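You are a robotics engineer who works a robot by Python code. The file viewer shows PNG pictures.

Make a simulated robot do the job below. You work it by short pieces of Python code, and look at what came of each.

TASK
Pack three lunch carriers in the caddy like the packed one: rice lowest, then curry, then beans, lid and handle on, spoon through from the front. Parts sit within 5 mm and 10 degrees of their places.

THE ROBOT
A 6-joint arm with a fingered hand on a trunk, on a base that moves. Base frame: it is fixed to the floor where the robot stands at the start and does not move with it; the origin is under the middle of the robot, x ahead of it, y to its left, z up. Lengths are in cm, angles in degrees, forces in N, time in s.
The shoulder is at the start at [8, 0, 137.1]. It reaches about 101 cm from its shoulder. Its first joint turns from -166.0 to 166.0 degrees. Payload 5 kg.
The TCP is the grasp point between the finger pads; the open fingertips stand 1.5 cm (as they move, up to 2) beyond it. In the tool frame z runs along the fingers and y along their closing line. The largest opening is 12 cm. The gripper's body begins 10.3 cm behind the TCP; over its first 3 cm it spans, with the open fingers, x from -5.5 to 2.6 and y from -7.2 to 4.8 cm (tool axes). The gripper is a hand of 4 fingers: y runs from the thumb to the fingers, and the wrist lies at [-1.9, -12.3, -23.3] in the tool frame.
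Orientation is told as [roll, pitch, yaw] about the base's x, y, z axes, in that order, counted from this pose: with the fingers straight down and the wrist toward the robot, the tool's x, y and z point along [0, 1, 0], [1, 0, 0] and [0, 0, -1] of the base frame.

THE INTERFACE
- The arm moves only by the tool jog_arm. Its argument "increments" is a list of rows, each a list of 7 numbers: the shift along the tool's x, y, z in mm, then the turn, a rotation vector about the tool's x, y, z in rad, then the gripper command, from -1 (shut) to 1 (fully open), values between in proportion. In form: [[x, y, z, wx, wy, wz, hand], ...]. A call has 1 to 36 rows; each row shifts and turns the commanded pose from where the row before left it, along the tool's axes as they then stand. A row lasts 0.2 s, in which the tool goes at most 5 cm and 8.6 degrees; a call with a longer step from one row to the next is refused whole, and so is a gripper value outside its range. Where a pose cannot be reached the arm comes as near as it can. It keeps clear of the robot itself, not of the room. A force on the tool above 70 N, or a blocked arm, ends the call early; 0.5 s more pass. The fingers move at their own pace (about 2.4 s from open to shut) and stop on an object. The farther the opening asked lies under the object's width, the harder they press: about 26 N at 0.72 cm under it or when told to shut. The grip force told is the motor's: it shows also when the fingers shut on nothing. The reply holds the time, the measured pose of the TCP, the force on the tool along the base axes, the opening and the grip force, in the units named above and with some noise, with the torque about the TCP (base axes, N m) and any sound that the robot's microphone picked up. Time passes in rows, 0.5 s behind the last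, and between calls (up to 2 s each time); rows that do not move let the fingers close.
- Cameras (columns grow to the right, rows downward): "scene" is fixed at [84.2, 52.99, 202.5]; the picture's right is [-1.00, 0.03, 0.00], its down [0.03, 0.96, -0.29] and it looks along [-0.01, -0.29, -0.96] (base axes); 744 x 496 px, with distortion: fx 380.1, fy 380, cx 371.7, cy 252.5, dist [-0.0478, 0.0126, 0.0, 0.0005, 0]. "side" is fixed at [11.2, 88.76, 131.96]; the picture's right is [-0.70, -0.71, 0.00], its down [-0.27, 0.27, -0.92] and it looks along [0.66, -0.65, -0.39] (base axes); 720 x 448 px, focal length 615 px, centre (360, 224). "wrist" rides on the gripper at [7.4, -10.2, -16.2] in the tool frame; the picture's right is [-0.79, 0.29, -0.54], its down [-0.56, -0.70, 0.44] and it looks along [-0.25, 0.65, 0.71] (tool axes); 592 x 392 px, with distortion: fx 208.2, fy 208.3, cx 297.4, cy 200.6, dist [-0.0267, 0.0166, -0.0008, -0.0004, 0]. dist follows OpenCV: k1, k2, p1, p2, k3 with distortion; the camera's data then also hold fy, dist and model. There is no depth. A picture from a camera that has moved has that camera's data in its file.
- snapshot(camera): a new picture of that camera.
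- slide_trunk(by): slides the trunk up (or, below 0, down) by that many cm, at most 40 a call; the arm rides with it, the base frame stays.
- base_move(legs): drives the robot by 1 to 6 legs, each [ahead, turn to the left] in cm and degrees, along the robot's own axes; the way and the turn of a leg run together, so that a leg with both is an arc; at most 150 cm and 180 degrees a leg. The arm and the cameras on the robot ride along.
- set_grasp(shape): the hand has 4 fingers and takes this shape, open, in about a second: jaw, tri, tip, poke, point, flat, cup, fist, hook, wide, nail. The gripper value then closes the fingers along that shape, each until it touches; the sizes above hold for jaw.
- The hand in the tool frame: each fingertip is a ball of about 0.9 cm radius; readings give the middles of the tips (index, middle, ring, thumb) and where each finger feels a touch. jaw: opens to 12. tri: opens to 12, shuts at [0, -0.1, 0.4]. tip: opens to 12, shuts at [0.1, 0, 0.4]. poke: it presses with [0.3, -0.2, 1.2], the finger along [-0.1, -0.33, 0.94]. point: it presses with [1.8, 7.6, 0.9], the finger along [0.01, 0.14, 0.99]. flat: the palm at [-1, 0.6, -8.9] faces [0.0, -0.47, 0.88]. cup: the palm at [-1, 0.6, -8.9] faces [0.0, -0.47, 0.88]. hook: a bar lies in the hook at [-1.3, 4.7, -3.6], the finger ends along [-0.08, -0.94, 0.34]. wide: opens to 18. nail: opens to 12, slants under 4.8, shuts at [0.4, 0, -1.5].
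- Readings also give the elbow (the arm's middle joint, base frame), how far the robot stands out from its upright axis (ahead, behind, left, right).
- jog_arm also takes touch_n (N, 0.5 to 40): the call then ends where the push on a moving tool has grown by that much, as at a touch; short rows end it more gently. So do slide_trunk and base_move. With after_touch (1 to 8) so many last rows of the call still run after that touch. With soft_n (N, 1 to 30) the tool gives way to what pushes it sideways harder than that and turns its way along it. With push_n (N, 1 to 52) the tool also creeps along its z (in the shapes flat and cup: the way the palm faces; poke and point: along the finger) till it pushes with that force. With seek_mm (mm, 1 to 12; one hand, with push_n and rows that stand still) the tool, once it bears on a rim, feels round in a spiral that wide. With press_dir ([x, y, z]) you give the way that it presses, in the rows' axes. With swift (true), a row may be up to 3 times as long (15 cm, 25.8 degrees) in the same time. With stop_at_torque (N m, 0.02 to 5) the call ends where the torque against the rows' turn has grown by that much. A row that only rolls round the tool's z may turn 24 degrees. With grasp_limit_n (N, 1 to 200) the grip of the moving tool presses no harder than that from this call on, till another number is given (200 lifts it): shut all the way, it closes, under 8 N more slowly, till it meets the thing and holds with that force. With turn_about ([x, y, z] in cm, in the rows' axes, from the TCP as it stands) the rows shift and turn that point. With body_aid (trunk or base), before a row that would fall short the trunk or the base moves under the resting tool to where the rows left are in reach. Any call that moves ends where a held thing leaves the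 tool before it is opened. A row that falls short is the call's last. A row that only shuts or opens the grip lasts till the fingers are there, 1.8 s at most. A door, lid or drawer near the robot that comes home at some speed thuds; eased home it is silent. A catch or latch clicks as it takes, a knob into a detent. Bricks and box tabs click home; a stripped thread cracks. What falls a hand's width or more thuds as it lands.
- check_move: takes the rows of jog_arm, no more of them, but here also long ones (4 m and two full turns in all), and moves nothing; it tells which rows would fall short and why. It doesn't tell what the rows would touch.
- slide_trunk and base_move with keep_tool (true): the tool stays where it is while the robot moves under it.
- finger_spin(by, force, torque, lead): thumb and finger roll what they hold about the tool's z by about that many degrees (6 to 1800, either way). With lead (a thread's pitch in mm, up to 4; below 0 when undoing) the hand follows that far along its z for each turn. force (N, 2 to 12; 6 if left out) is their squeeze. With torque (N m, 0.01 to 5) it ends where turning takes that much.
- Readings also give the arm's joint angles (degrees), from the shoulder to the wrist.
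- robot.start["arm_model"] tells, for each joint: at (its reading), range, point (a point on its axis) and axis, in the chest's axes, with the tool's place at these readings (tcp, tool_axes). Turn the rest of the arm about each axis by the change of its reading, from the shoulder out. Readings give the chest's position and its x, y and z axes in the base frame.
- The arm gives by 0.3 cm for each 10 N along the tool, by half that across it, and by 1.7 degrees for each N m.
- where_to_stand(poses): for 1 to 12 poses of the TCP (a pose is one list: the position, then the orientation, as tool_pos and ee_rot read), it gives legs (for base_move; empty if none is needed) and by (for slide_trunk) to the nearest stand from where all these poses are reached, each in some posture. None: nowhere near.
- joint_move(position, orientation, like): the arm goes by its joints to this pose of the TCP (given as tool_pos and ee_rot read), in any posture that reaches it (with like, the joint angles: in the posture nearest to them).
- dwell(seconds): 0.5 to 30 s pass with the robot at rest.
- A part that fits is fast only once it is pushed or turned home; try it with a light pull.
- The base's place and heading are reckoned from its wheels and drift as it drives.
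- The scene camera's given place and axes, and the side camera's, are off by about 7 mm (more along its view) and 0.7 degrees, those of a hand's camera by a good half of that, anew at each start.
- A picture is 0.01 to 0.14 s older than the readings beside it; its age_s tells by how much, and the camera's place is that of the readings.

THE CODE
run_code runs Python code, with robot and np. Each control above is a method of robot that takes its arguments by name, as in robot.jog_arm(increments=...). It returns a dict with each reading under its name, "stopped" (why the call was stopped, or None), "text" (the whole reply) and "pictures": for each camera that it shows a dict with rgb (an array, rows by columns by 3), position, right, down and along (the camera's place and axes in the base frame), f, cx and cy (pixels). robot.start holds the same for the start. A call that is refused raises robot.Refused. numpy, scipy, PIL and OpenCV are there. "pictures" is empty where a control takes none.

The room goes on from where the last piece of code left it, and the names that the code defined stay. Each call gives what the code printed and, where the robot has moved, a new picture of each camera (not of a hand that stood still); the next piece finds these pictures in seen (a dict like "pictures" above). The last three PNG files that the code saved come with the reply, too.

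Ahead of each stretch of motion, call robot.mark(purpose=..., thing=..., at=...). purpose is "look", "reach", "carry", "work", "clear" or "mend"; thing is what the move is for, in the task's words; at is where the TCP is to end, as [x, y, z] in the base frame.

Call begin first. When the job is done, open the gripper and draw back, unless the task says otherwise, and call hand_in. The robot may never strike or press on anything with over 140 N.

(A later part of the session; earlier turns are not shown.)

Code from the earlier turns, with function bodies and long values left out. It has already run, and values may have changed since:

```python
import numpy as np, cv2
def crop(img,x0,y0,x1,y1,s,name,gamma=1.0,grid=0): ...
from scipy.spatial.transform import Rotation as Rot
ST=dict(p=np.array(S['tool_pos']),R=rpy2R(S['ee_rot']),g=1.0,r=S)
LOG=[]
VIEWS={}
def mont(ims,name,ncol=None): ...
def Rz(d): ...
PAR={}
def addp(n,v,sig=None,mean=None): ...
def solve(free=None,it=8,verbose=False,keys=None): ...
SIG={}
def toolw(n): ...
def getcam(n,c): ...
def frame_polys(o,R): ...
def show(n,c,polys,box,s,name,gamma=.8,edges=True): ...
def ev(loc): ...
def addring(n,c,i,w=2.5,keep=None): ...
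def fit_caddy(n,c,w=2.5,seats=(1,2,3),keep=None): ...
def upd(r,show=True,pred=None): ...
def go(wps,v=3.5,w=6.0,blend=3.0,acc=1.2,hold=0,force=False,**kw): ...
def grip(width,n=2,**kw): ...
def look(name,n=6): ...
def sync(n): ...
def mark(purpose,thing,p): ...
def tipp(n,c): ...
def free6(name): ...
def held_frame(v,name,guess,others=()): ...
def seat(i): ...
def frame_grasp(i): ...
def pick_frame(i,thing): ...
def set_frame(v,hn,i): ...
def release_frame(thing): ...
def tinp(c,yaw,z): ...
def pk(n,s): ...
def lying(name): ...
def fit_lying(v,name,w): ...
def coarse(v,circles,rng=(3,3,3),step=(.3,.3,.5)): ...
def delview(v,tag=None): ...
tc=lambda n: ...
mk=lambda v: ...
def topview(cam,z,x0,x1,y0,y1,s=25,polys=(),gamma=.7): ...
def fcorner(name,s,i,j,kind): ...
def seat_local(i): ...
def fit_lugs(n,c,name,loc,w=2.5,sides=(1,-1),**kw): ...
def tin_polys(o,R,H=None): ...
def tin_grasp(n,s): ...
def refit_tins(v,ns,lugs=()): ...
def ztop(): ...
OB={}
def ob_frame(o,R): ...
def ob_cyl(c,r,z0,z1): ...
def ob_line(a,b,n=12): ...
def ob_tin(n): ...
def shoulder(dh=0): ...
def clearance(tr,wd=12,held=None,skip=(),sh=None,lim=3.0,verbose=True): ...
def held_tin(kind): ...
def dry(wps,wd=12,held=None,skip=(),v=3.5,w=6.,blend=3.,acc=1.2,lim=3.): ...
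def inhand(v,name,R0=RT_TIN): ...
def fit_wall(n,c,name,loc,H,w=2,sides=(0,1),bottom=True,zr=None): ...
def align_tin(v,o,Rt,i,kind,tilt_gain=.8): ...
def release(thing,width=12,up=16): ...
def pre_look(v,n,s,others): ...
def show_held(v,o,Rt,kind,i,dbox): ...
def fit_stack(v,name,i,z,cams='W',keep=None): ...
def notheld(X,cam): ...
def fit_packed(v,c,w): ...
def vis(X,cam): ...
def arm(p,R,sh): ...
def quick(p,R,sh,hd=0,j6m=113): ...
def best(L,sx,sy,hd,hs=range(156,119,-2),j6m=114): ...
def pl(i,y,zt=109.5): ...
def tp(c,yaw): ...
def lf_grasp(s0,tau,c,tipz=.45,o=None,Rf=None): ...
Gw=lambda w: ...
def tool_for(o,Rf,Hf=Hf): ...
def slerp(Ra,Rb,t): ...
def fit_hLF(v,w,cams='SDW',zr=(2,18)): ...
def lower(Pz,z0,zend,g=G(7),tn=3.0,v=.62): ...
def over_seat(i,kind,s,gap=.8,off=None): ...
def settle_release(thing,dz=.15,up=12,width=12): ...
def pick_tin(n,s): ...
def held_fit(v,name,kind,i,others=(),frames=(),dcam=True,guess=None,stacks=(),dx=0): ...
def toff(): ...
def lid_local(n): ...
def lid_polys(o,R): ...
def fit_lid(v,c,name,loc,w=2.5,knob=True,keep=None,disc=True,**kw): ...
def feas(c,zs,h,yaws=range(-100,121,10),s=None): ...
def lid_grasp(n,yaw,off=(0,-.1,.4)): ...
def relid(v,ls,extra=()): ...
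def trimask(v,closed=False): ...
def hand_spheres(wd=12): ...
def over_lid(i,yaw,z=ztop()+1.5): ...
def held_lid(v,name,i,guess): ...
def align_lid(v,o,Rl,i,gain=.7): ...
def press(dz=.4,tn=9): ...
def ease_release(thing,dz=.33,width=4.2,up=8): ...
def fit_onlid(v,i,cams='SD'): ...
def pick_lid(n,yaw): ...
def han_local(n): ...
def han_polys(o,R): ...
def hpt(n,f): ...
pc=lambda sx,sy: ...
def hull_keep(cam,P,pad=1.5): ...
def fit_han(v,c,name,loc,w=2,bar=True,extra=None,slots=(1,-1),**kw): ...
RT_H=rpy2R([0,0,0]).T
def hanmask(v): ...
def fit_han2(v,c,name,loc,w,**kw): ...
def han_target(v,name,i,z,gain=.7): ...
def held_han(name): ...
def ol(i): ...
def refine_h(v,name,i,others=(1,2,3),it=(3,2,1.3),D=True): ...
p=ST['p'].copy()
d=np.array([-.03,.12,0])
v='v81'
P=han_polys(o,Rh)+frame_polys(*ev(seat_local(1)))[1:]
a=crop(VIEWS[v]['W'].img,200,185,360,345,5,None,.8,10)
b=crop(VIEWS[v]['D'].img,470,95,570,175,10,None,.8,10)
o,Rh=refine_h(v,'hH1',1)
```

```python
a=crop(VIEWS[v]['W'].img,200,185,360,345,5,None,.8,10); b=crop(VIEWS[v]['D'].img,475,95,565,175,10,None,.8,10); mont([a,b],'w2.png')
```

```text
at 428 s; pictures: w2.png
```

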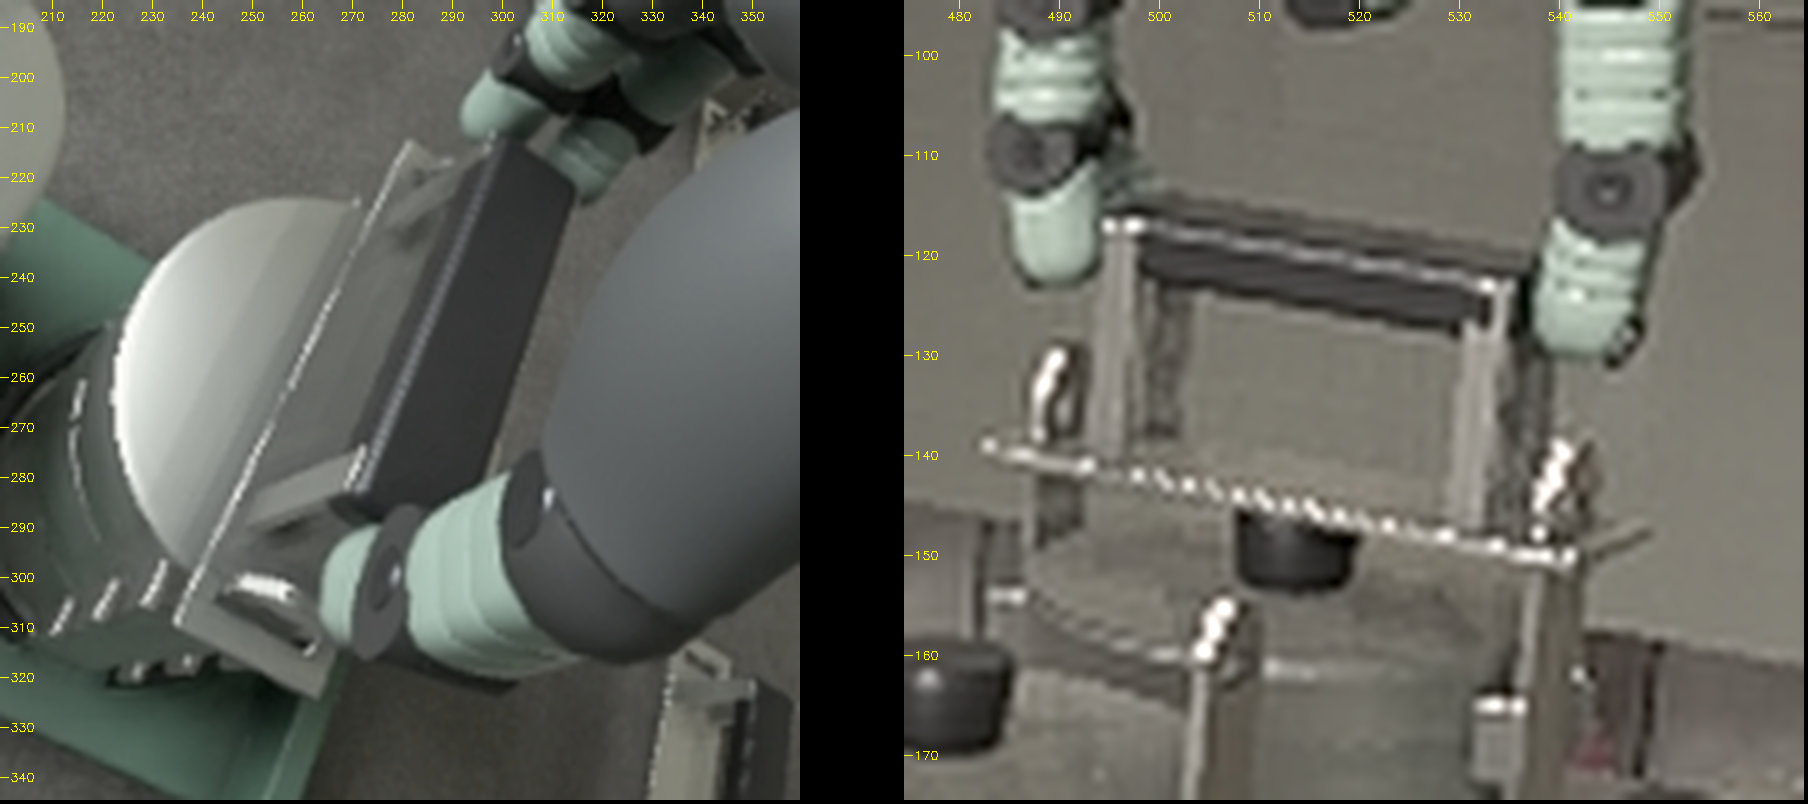

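```python
for t in LOG[-5:]: print([l for l in t.split('\n') if l.startswith(('fingertips','gripper_w','time'))])
free=release('handle',12,6)
```

```text
['time: 418.7', 'gripper_width: 11.43', 'fingertips: [[1.09, 6.72, 0.55], [-1.2, 6.82, 0.47], [-3.31, -0.78, -6.68], [-0.01, -6.94, 0.25]]']
['time: 420.7', 'gripper_width: 10.17', 'fingertips: [[1.0, 5.52, 0.57], [-1.11, 5.78, 0.5], [-3.26, -0.79, -6.89], [0.0, -5.11, 0.49]]']
['time: 422.7', 'gripper_width: 8.55', 'fingertips: [[1.1, 4.97, 0.52], [-1.06, 5.07, 0.38], [-3.25, -0.55, -7.74], [0.02, -5.13, 0.34]]']
['time: 426.0', 'gripper_width: 8.57', 'fingertips: [[1.1, 4.97, 0.52], [-1.06, 5.07, 0.38], [-3.3, -0.51, -7.68], [0.02, -5.13, 0.34]]']
['time: 428.3', 'gripper_width: 8.53', 'fingertips: [[1.1, 4.97, 0.52], [-1.08, 5.0, 0.4], [-3.3, -0.51, -7.68], [0.01, -5.08, 0.41]]']
t 433.7 stop None p [ 70.9  -13.75 105.49] rpy [ 0.07 -0.07  5.4 ] F [0.7, -0.3, 0.1] M [0.03, -0.03, 0.0] w 11.26 gf 0.2 q [58.2, -12.4, 0.0, 139.1, -5.4, -90.0, 7.4] h 152.09
    mean force: [0.19, -0.01, 0.03]
   tips [[1.18, 6.76, 0.46], [-1.07, 6.88, 0.58], [-3.34, -0.88, -6.68], [0.02, -6.99, 0.25]]
   free True
at 434 s; pictures: scene, wrist, side
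```

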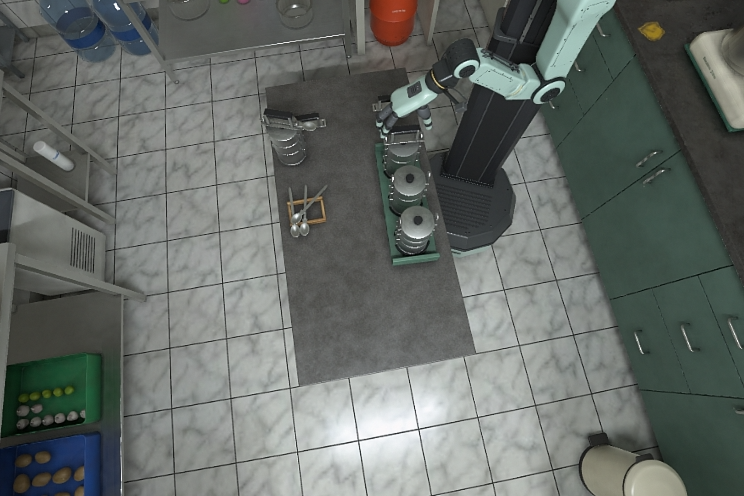

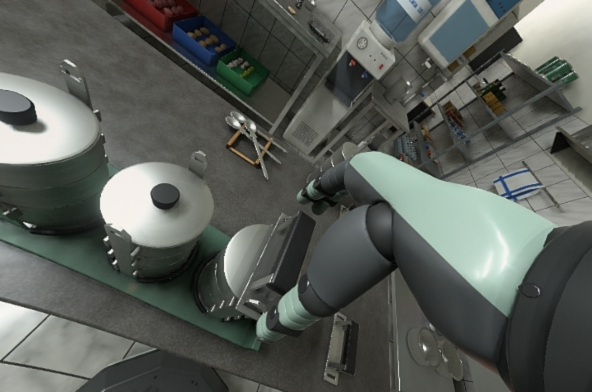

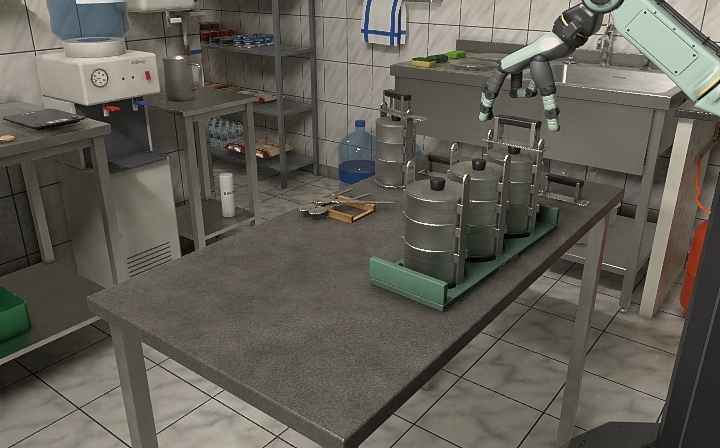

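```python
def han_pts(x,y,z,yaw):
    R=Rz(yaw); L=[[a,b,4.84] for a in np.linspace(-4.38,4.38,10) for b in(-1.23,0,1.23)]+[[a,b,0] for a in np.linspace(-6.3,6.3,13) for b in(-1.67,0,1.67)]+[[a,b,c] for a in(-4.38,4.38) for b in(-1.23,1.23) for c in(1,2,3,4)]
    return np.array([x,y,z])+np.array(L)@R.T
OB['h1']=han_pts(71.15,-13.4,100.6,4.4); OB.pop('handles',None); OB['H3']=han_pts(*PAR['H3'][:2],81.9,PAR['H3'][2])
H2=PAR['H2']; p=ST['p'].copy()
wps=[(p+[0,0,3.5],None,None),([71.5,-26,108.5],None,None),([H2[0],H2[1],97],H2[2],None),([H2[0],H2[1],86.8],H2[2],None)]
tr=dry(wps,12,blend=2.5)
mark('reach','handle',wps[-1][0])
go(wps,blend=2.5,hold=1)
v='v82'; look(v)
for w in (3,2,1.3):
    fit_han(v,'W','H2',han_local('H2'),w,slots=(-1,)); solve(['H2','n_'+v],it=3)
print(PAR['H2'],PAR['n_'+v],toolw(v)[0])
show(v,'W',han_polys(*ev(han_local('H2'))),np.array([220,185,360,345]),5,'w.png')
```

```text
rows 16 j6 max 97 (row 4) reach max 53.2 al min -6 | {('tip', 'G1'): (2.5, 0), ('tip', 'h1'): (1.4, 0), ('fing', 'h1'): (1.8, 0), ('thumb', 'h1'): (2.3, 0)}
   every row is in reach
t 439.6 stop None p [ 73.01 -39.97  86.74] rpy [0.01 0.03 4.48] F [-0.3, 0.2, -0.6] M [0.0, 0.01, 0.0] w 11.26 gf 0.0 q [110.1, -7.5, 0.0, 101.9, 25.7, -67.4, -46.0] h 152.09
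[ 72.96 -39.99   4.49] [-0.14  0.06 -0.06 -0.02  0.01  0.  ] [ 72.92 -39.88  86.63]
at 441 s; pictures: scene, wrist, side, w.png
```

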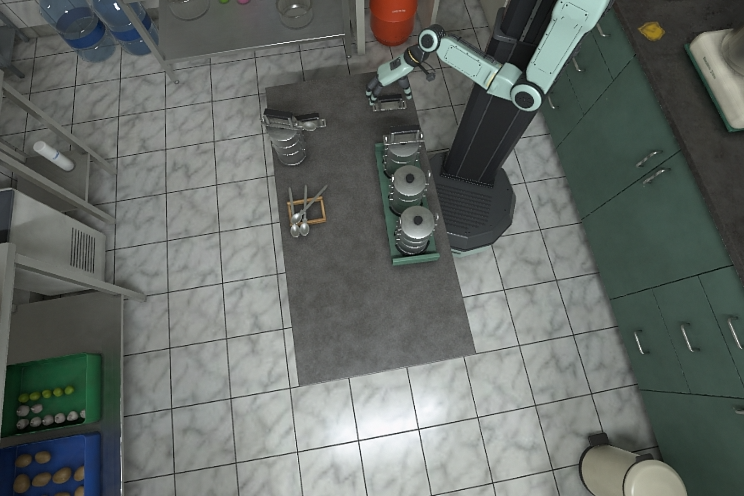

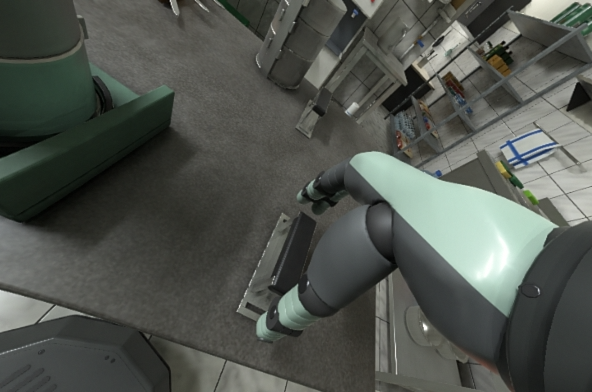

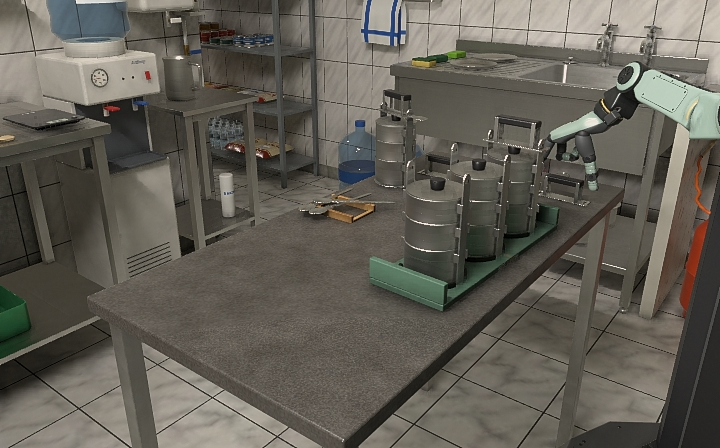

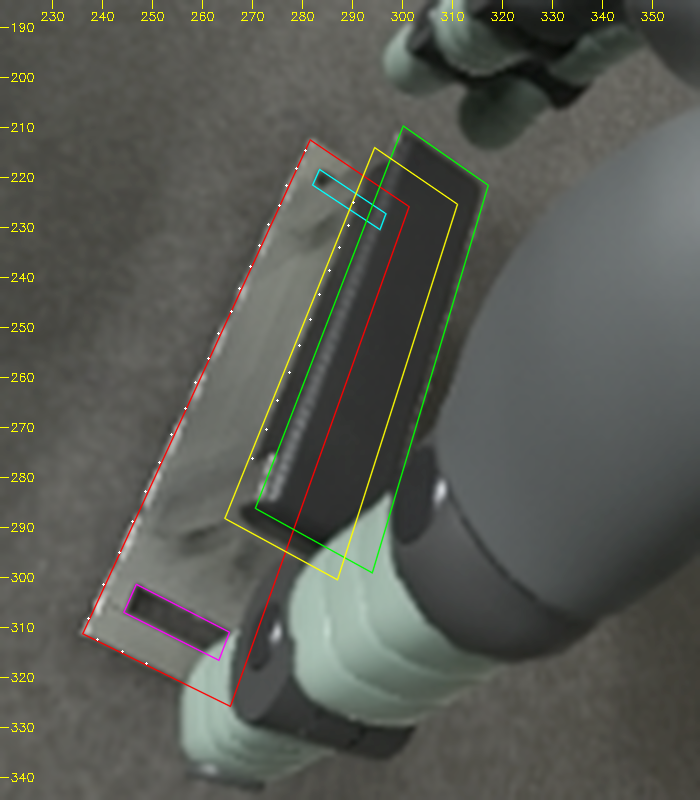

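```python
r=grip(7.5,3)
v='v83'; look(v); hanmask(v)
def fit_hold(v,name,z0):
    addp(name,[0,0.12,z0,0,0,0],[.3,.4,.12,2,2,2]); loc=inhand(v,name,RT_H)
    for w in (3,2,1.3):
        fit_han(v,'W',name,loc,w,slots=(-1,)); solve([name],it=3)
    o,Rh=ev(loc); print(PAR[name],SIG[name],o,Rot.from_matrix(Rh).as_rotvec(degrees=True))
    return show(v,'W',han_polys(o,Rh),np.array([220,185,360,335]),5,None)
a=fit_hold(v,'hH2',4.75); b=crop(VIEWS[v]['D'].img,475,95,565,175,10,None,.8,10); mont([a,b],'w.png')
```

```text
t 444.8 stop None p [ 73.04 -39.95  86.73] rpy [0.   0.03 4.46] F [0.8, 0.6, 0.7] M [-0.01, -0.04, -0.01] w 8.31 gf 13.0 q [110.1, -7.6, 0.0, 102.0, 25.7, -67.3, -46.0] h 152.09
    mean force: [-0.12, -0.01, 0.2] | touch: [[1.11, 4.61, 0.53], [-1.11, 4.64, 0.48], -, [0.03, -4.17, 0.45]]
   tips [[1.16, 5.34, 0.47], [-1.04, 5.28, 0.54], [-3.32, -0.69, -7.47], [0.0, -4.83, 0.35]]
[-0.15  0.33  4.8  -0.3   0.06 -0.4 ] [0.03 0.04 0.1  1.54 0.42 0.51] [ 73.4  -40.05  81.91] [ 0.07 -0.27  4.84]
at 445 s; pictures: scene, wrist, side, w.png
```

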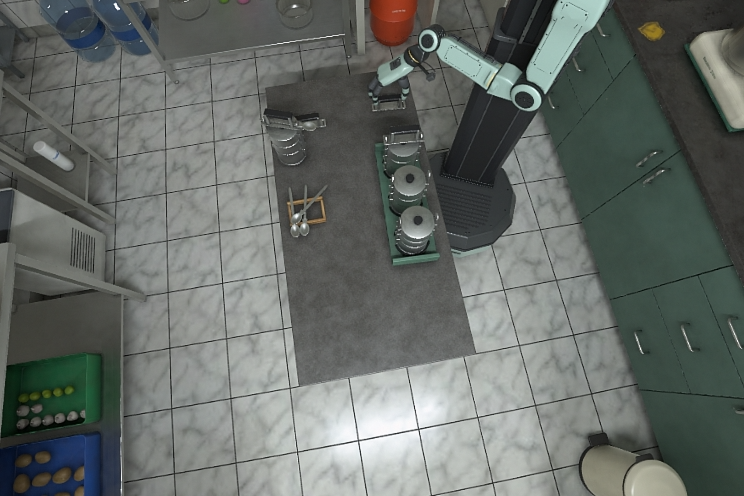

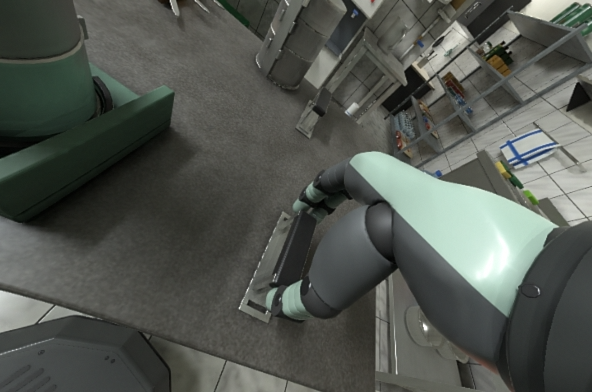

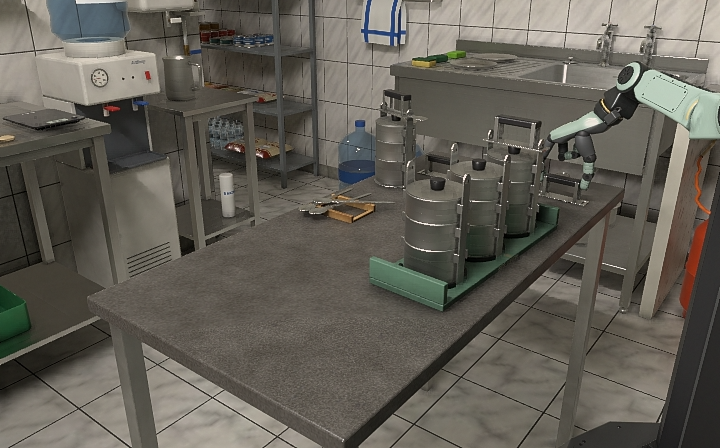

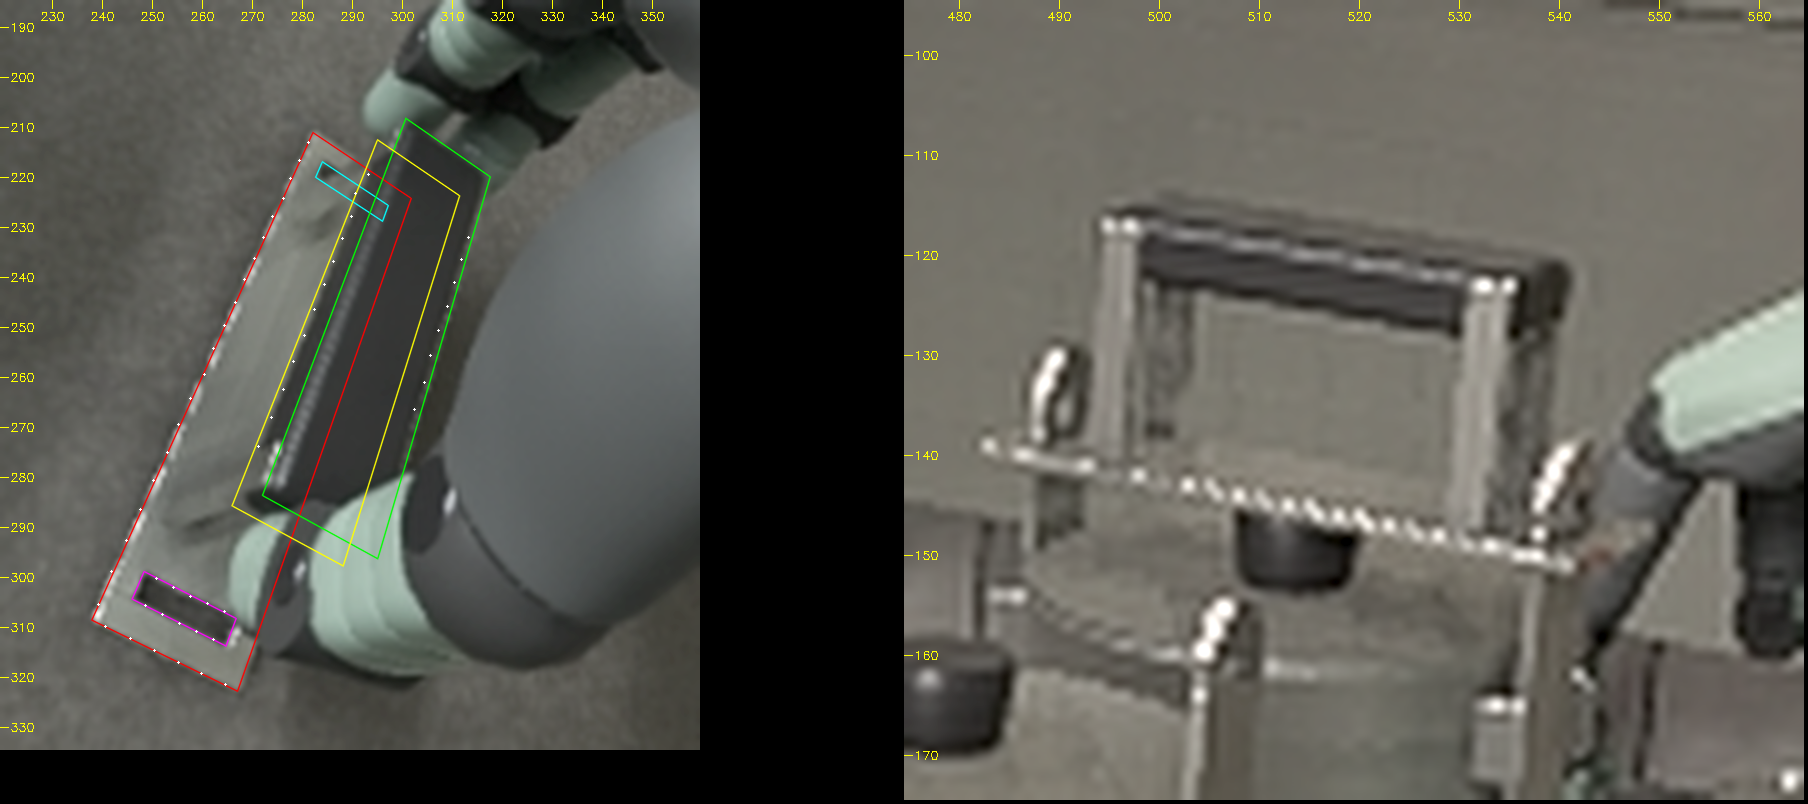

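```python
sync(v); p=ST['p'].copy(); pt,Rt=han_target(v,'hH2',2,103.45,gain=0)
wps=[(p+[0,0,8],None,None),([72,-27,112],Rt,None),([70.5,-7,113],Rt,None),(pt+[0,0,2.],Rt,None),(pt,Rt,None)]
tr=dry(wps,8.6,held_han('hH2'),blend=2.)
for a,R in tr: print(a.round(1),end=' ')
```

```text
rows 21 j6 max 108 (row 15) reach max 52.8 al min -3 | {('held', 'table'): (0.4, 0), ('held', 'h1'): (2.2, 13), ('held', 'G2'): (0.9, 20), ('held', 'S2'): (2.9, 20)}
   would fall short: row 13, 14 (row 13: joint 3 at its end (1 is at the shoulder); short by 3.4 cm and 0.0 degrees; another posture of the arm reaches the last pose; with body_aid the robot looks for a place from which the rows are in reach)
[ 73.1 -39.9  87.4] [ 73.1 -39.9  89.1] [ 73.1 -39.9  91.9] [ 73.  -39.4  95.2] [ 72.9 -37.5  98. ] [ 72.7 -35.5 100.6] [ 72.5 -33.5 103.3] [ 72.4 -31.5 106. ] [ 72.2 -29.5 108.6] [ 72.  -27.4 111.2] [ 71.8 -24.3 112.1] [ 71.5 -20.9 112.3] [ 71.3 -17.6 112.5] [ 71.  -14.3 112.6] [ 70.8 -10.9 112.8] [ 70.5  -7.6 112.9] [ 70.2  -4.4 112. ] [ 69.9  -1.9 111. ] [ 69.7  -0.3 109.8] [ 69.6   0.  108.7] [ 69.6   0.  108.3]
at 445 s; pictures: scene, wrist, side
```

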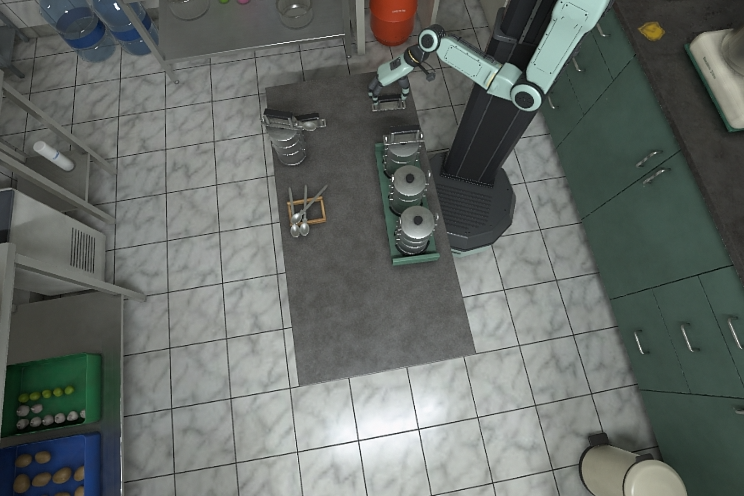

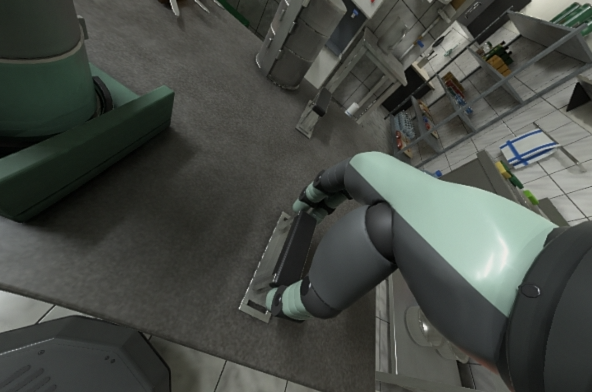

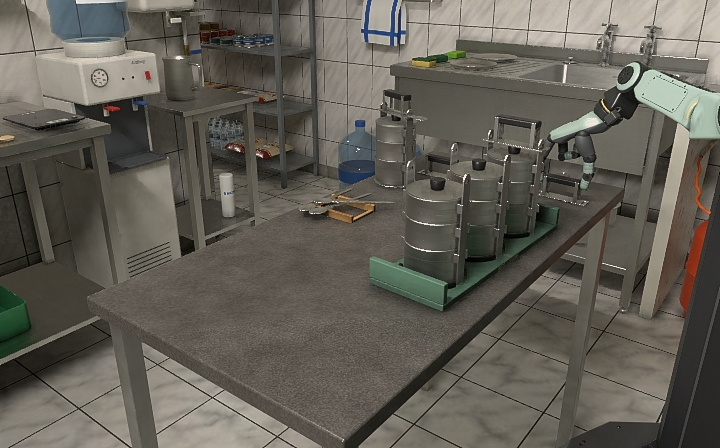

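```python
for xx in (74,75,76,77):
    wps=[(p+[0,0,8],None,None),([xx,-27,112],Rt,None),([xx-.5,-8,112.8],Rt,None),(pt+[0,0,2.],Rt,None),(pt,Rt,None)]
    tr=dry(wps,8.6,held_han('hH2'),blend=2.)
    print(xx,min(arm(a,R,shoulder()[0])[4] for a,R in tr))
print(arm(*toolw('v80'),shoulder()[0])[4], robot.start['arm_model'] if False else [ (j['range']) for j in robot.start['arm_model']['joints']] if 'joints' in robot.start['arm_model'] else robot.start['arm_model'].keys())
```

```text
rows 21 j6 max 107 (row 15) reach max 52.8 al min -2 | {('held', 'table'): (0.4, 0), ('held', 'h1'): (2.1, 13), ('held', 'G2'): (0.9, 20), ('held', 'S2'): (2.9, 20)}
   every row is in reach
74 31.40800003475546
rows 21 j6 max 106 (row 15) reach max 52.8 al min -2 | {('held', 'table'): (0.4, 0), ('held', 'h1'): (2.1, 13), ('held', 'G2'): (0.9, 20), ('held', 'S2'): (2.9, 20)}
   every row is in reach
75 32.25271943608463
rows 21 j6 max 106 (row 15) reach max 52.8 al min -2 | {('held', 'table'): (0.5, 0), ('held', 'h1'): (2.1, 12), ('held', 'G2'): (0.9, 20), ('held', 'S2'): (2.9, 20)}
   every row is in reach
76 33.10629111449332
rows 21 j6 max 106 (row 15) reach max 52.7 al min -2 | {('held', 'table'): (0.5, 0), ('held', 'h1'): (2.1, 12), ('held', 'G2'): (0.9, 20), ('held', 'S2'): (2.9, 20)}
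   every row is in reach
77 33.968661976904976
31.983711494589684 dict_keys(['at', 'range', 'point', 'axis', 'slides', 'tcp', 'tool_axes'])
at 445 s; pictures: scene, wrist, side
```

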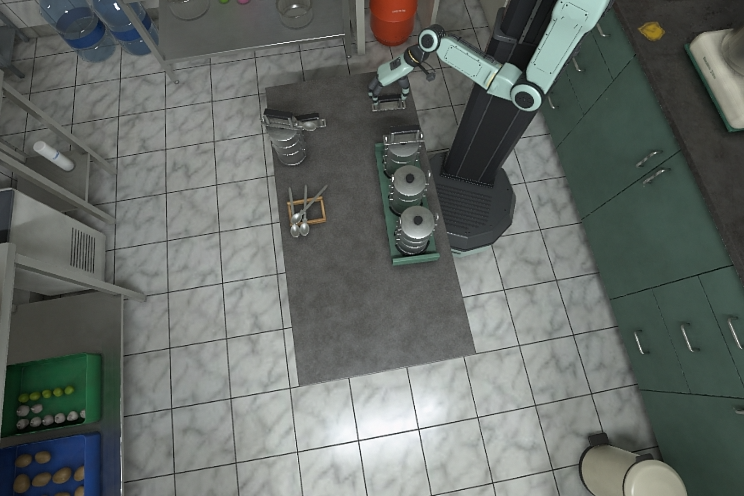

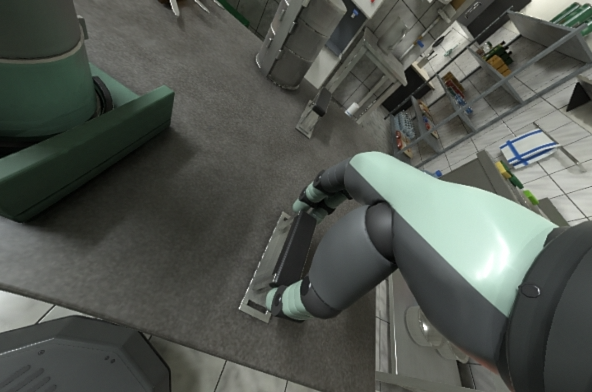

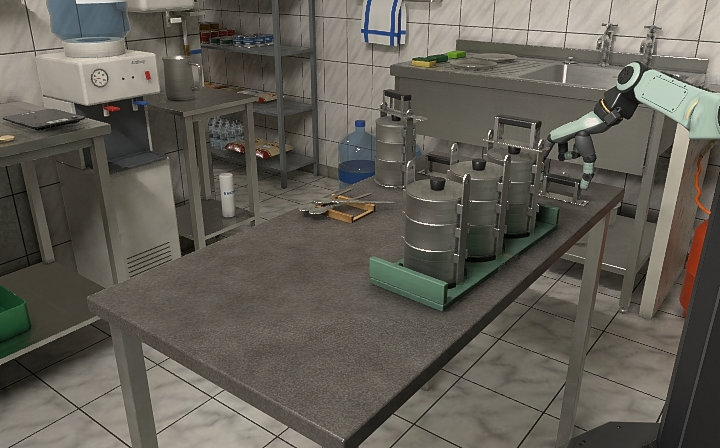

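```python
xx=76; wps=[(p+[0,0,8],None,None),([xx,-27,112.3],Rt,None),([xx-.5,-8,113],Rt,None),(pt+[0,0,2.],Rt,None),(pt,Rt,None)]
mark('carry','handle',pt-[0,0,2.8])
go(wps,blend=2.,hold=1)
v='v84'; look(v); hanmask(v)
def hview(v,name,i,box=(430,100,530,190)):
    o,Rh=ev(inhand(v,name,RT_H)); P=han_polys(o,Rh)
    for j in(1,2,3): P+=frame_polys(*ev(seat_local(j)))[1:]+lid_polys(*ev(ol(j)))[:1]
    show(v,'W',P,np.array([60,140,330,350]),5,'w.png')
    a=show(v,'D',P,np.array(box),9,None); b=crop(VIEWS[v]['D'].img,*box,9,None,.8,10); mont([a,b],'d.png')
o,Rh=refine_h(v,'hH2',2,others=(2,3)); hview(v,'hH2',2)
```

```text
t 449.4 stop None p [ 69.55   0.04 108.26] rpy [ 0.05 -0.11  3.11] F [-0.2, -0.2, -0.9] M [-0.01, -0.03, 0.02] w 8.31 gf 13.4 q [30.3, -1.8, 0.0, 134.6, -22.9, -101.3, 28.3] h 152.09
    touch: [[1.11, 4.56, 0.5], [-1.12, 4.63, 0.51], -, [-0.05, -4.17, 0.38]]
n [ 0.1   0.14  0.13  0.07 -0.08 -0.1 ] [0.04 0.04 0.07 0.18 0.19 0.12] h [-0.17  0.31  4.76 -0.04 -0.26 -0.32] 
 o [ 69.94   0.04 103.64] [-0.08 -0.38  3.44] G [69.95 -0.09  3.38] OL [70.07 -0.08 98.79]
at 449 s; pictures: scene, wrist, side, w.png, d.png
```

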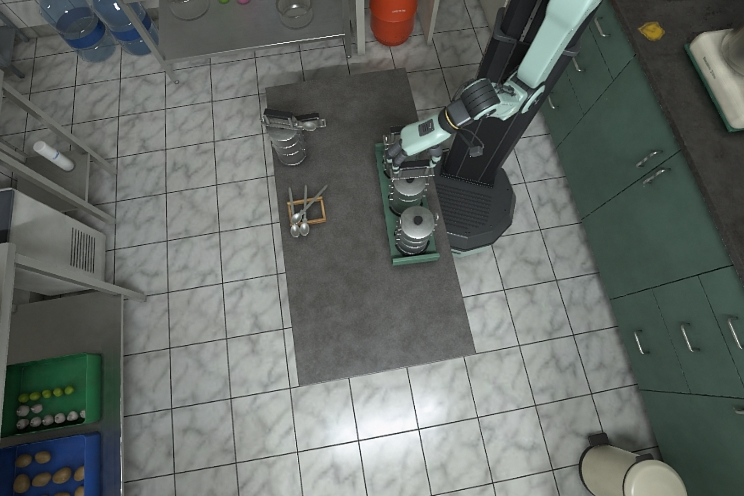

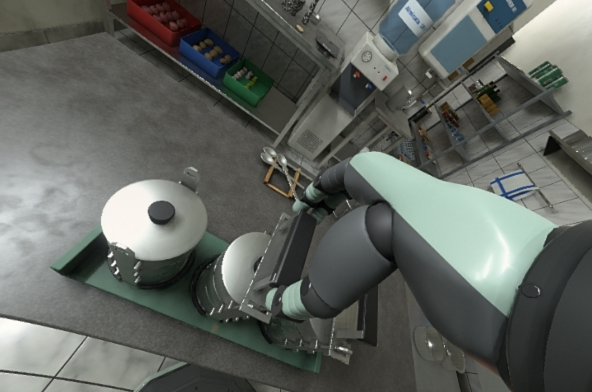

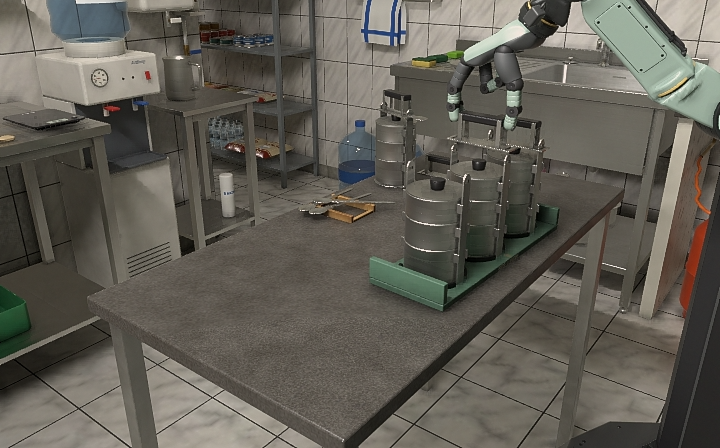

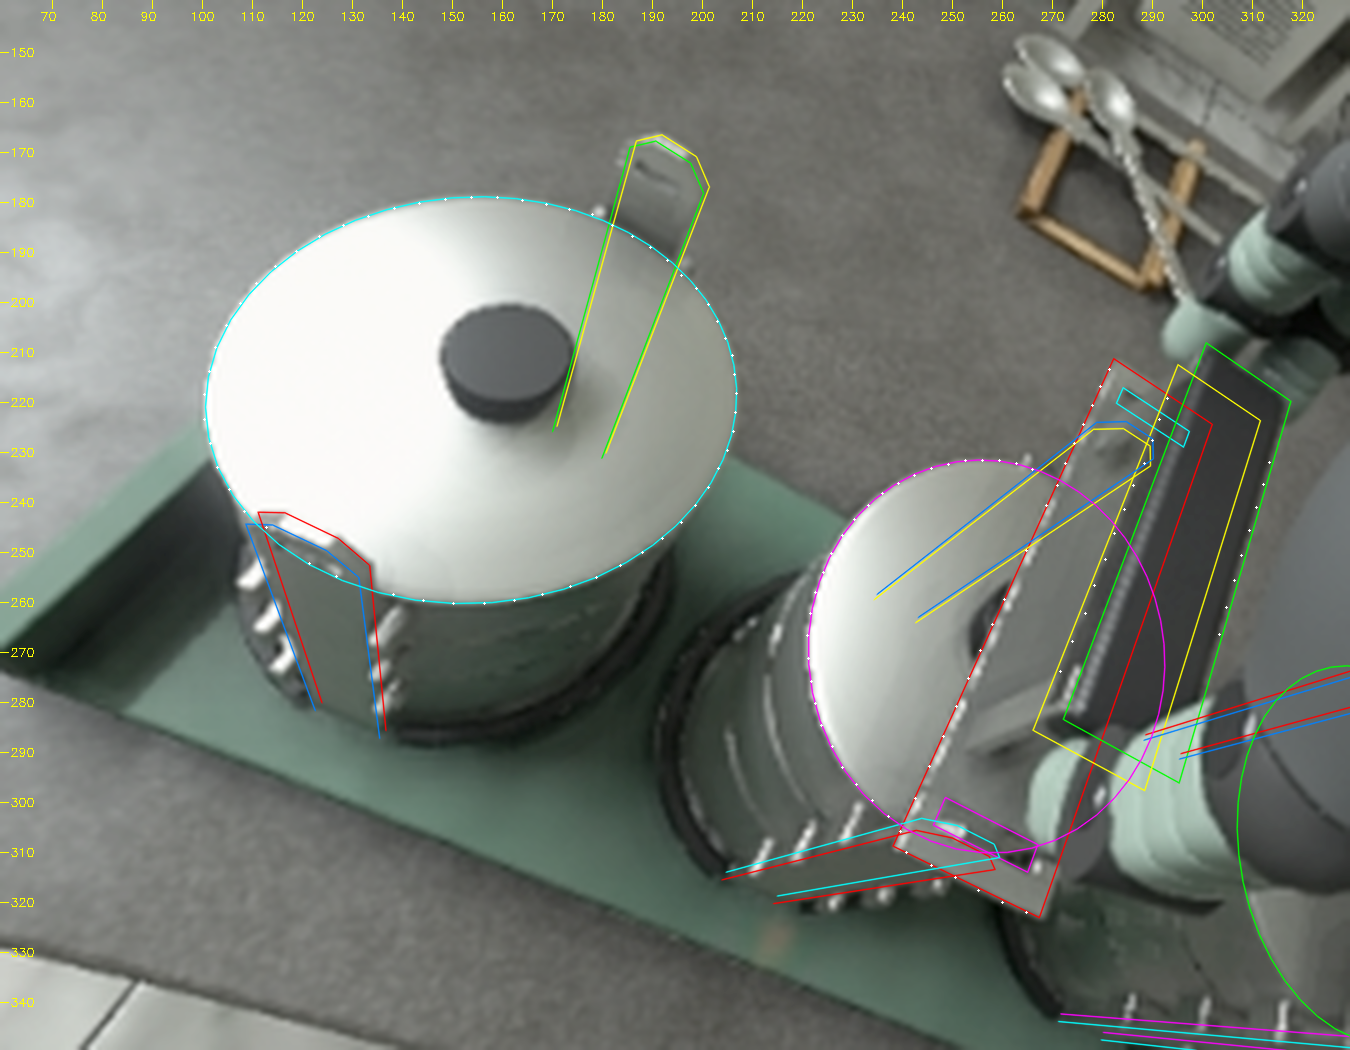

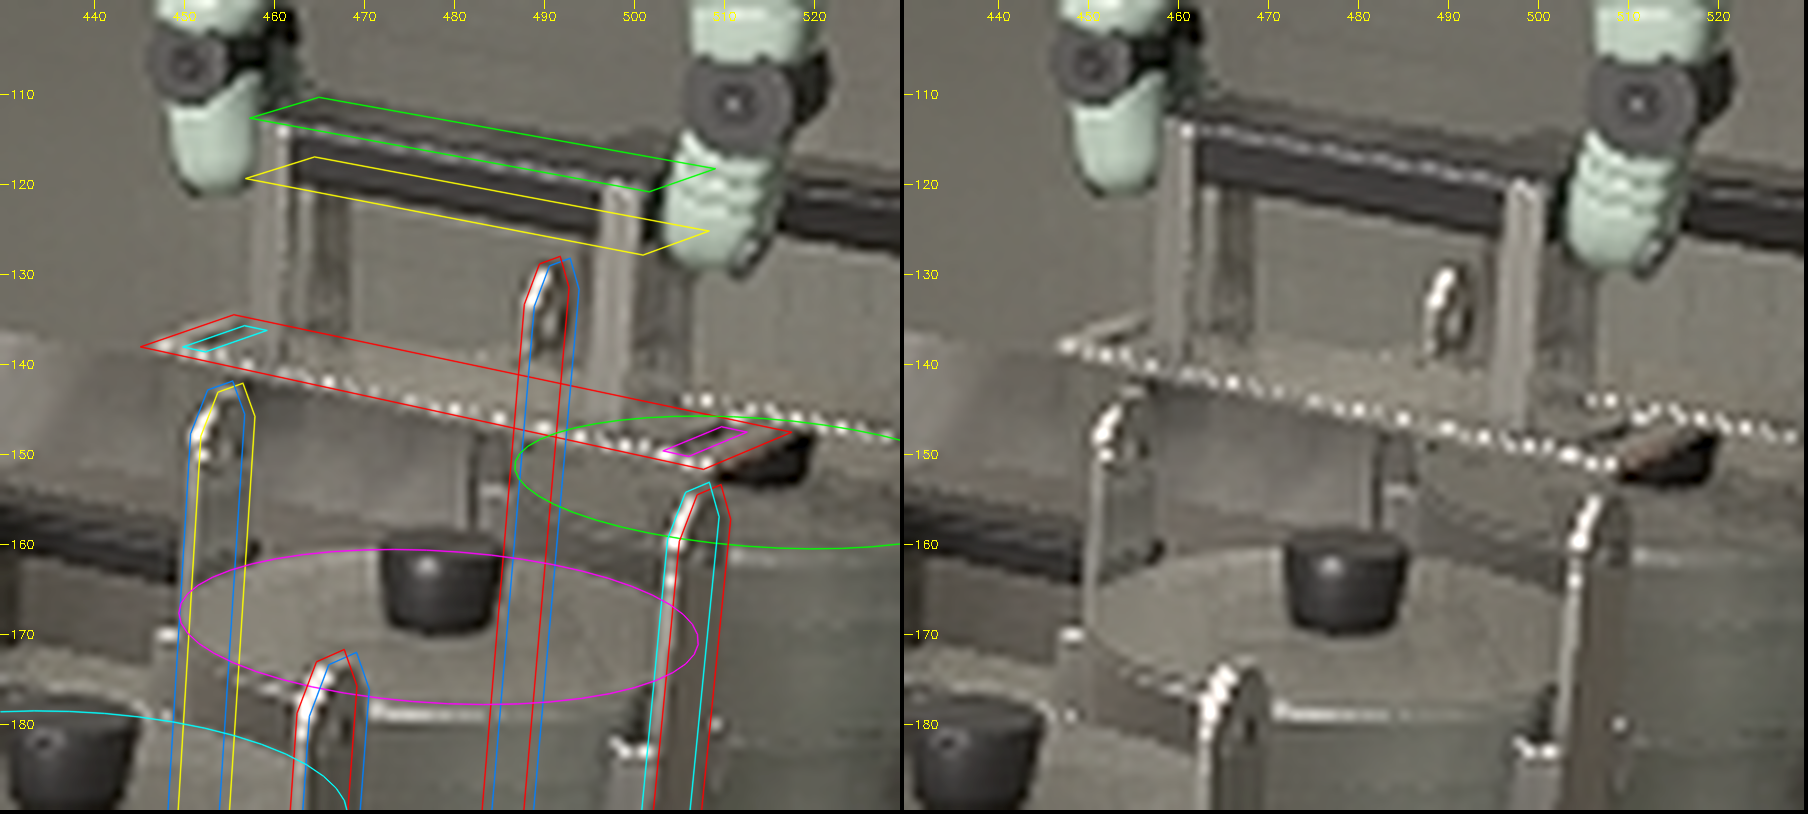

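```python
sync(v); p=ST['p'].copy(); d=np.array([.09,-.06,0])
r=go([(p+d+[0,0,-.6],None,None),(p+d+[0,0,-3.5],None,None)],v=.5,blend=.15,touch_n=2.5)
v='v85'; look(v); hanmask(v); o,Rh=refine_h(v,'hH2',2,others=(2,3))
a=crop(VIEWS[v]['W'].img,200,185,360,345,5,None,.8,10); b=crop(VIEWS[v]['D'].img,440,110,530,190,10,None,.8,10); mont([a,b],'w.png')
```

```text
t 451.7 stop stopped in row 8: the force on the tool changed by as much as was asked; the commanded pose now lies on the row's line, as far along as the tool got p [ 69.69  -0.03 105.4 ] rpy [-0.01 -0.24  3.  ] F [0.4, -0.3, -1.0] M [-0.03, -0.07, 0.03] w 8.28 gf 13.1 q [30.4, -4.2, 0.0, 131.2, -22.7, -96.1, 30.6] h 152.09
    touch: [[1.09, 4.63, 0.53], [-1.12, 4.52, 0.49], -, [0.13, -4.25, 0.32]] | stopped in row 8: the force on the tool changed by as much as was asked; the commanded pose now lies on the row's line, as far along as the tool got
n [ 0.1   0.24  0.05  0.06 -0.07 -0.03] [0.04 0.03 0.06 0.18 0.19 0.12] h [-0.18  0.29  4.73  0.15 -0.63 -0.26] 
 o [ 70.13   0.04 100.72] [-0.59 -0.18  3.22] G [69.95 -0.09  3.38] OL [70.07 -0.08 98.79]
at 452 s; pictures: scene, wrist, side, w.png
```

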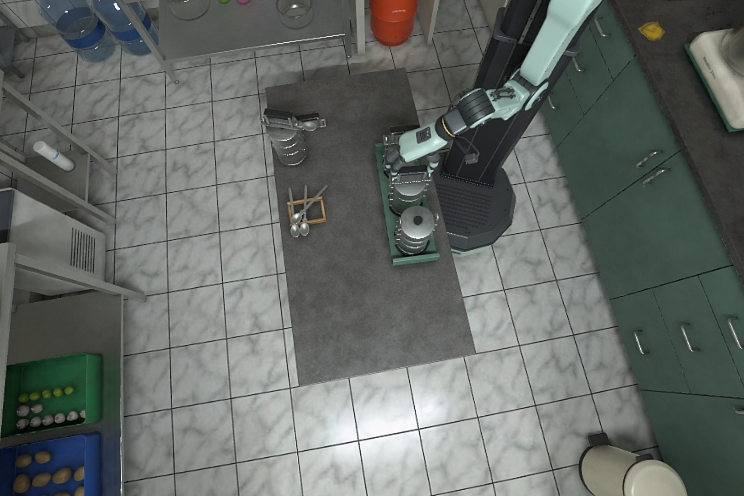

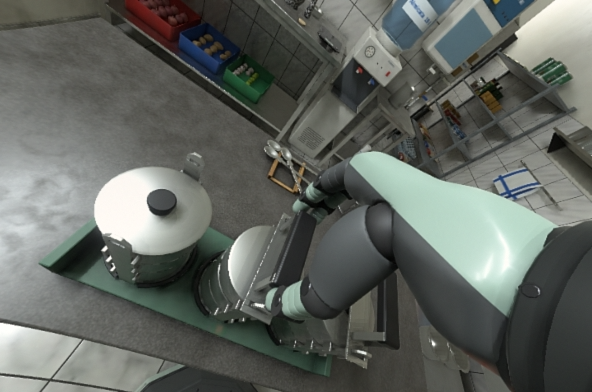

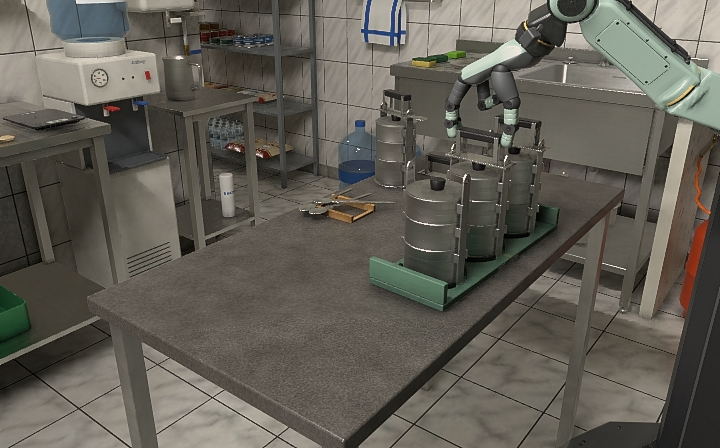

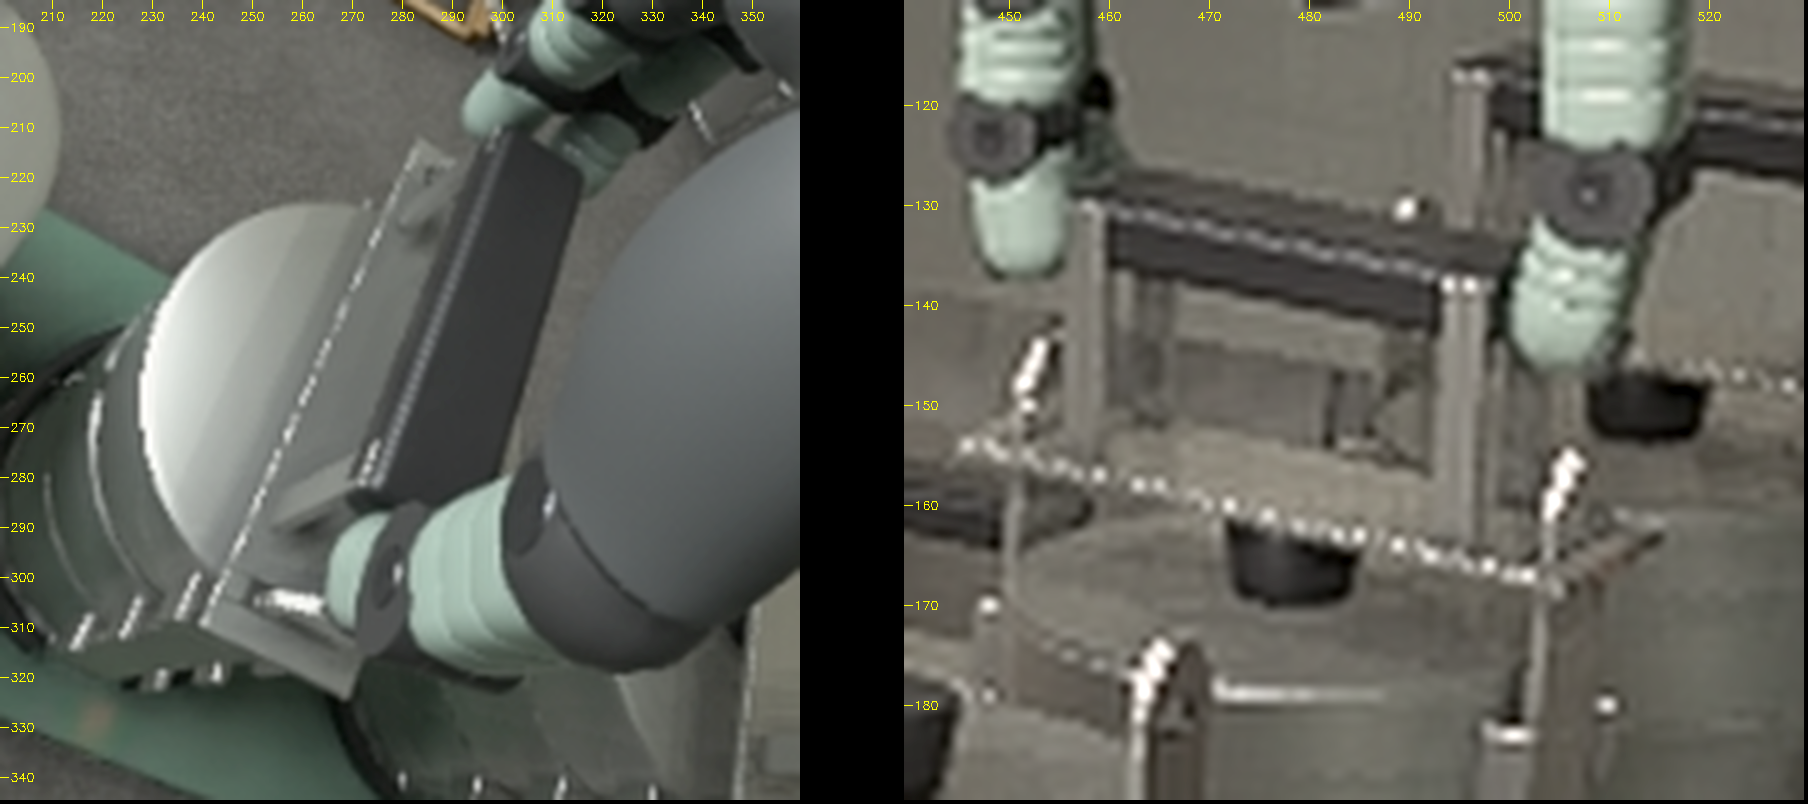

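```python
free=release('handle',12,4)
OB['h2']=han_pts(70.1,0,100.7,3.3); H3=PAR['H3']; p=ST['p'].copy()
wps=[(p+[0,0,4.2],None,None),([82,-12,110],None,None),([99,-34,106],H3[2],None),([H3[0],H3[1],97],H3[2],None),([H3[0],H3[1],86.8],H3[2],None)]
tr=dry(wps,12,blend=2.5,lim=4)
```

```text
t 453.4 stop None p [ 69.71  -0.03 105.4 ] rpy [ 0.   -0.24  2.95] F [0.3, -0.2, -0.9] M [-0.02, 0.03, 0.0] w 11.82 gf 0.0 q [30.5, -4.2, 0.0, 131.2, -22.7, -96.1, 30.7] h 152.09
    mean force: [-0.11, -0.27, 0.26]
   tips [[1.08, 6.89, 0.42], [-1.03, 6.92, 0.5], [-3.23, -0.83, -6.56], [-0.03, -6.91, 0.22]]
   free True
rows 23 j6 max 103 (row 2) reach max 71.5 al min 2 | {('tip', 'G2'): (2.4, 0), ('tip', 'h2'): (1.2, 0), ('fing', 'h2'): (1.6, 0), ('thumb', 'h2'): (2.2, 0), ('tip', 'h1'): (2.9, 7), ('tip', 'packed'): (3.3, 18), ('fing', 'packed'): (3.1, 19), ('tip', 'H3'): (1.5, 21), ('palm', 'packed'): (3.4, 22), ('fing', 'H3'): (1.5, 22), ('thumb', 'H3'): (1.6, 22), ('tip', 'table'): (3.4, 22)}
   every row is in reach
at 453 s; pictures: scene, wrist, side
```

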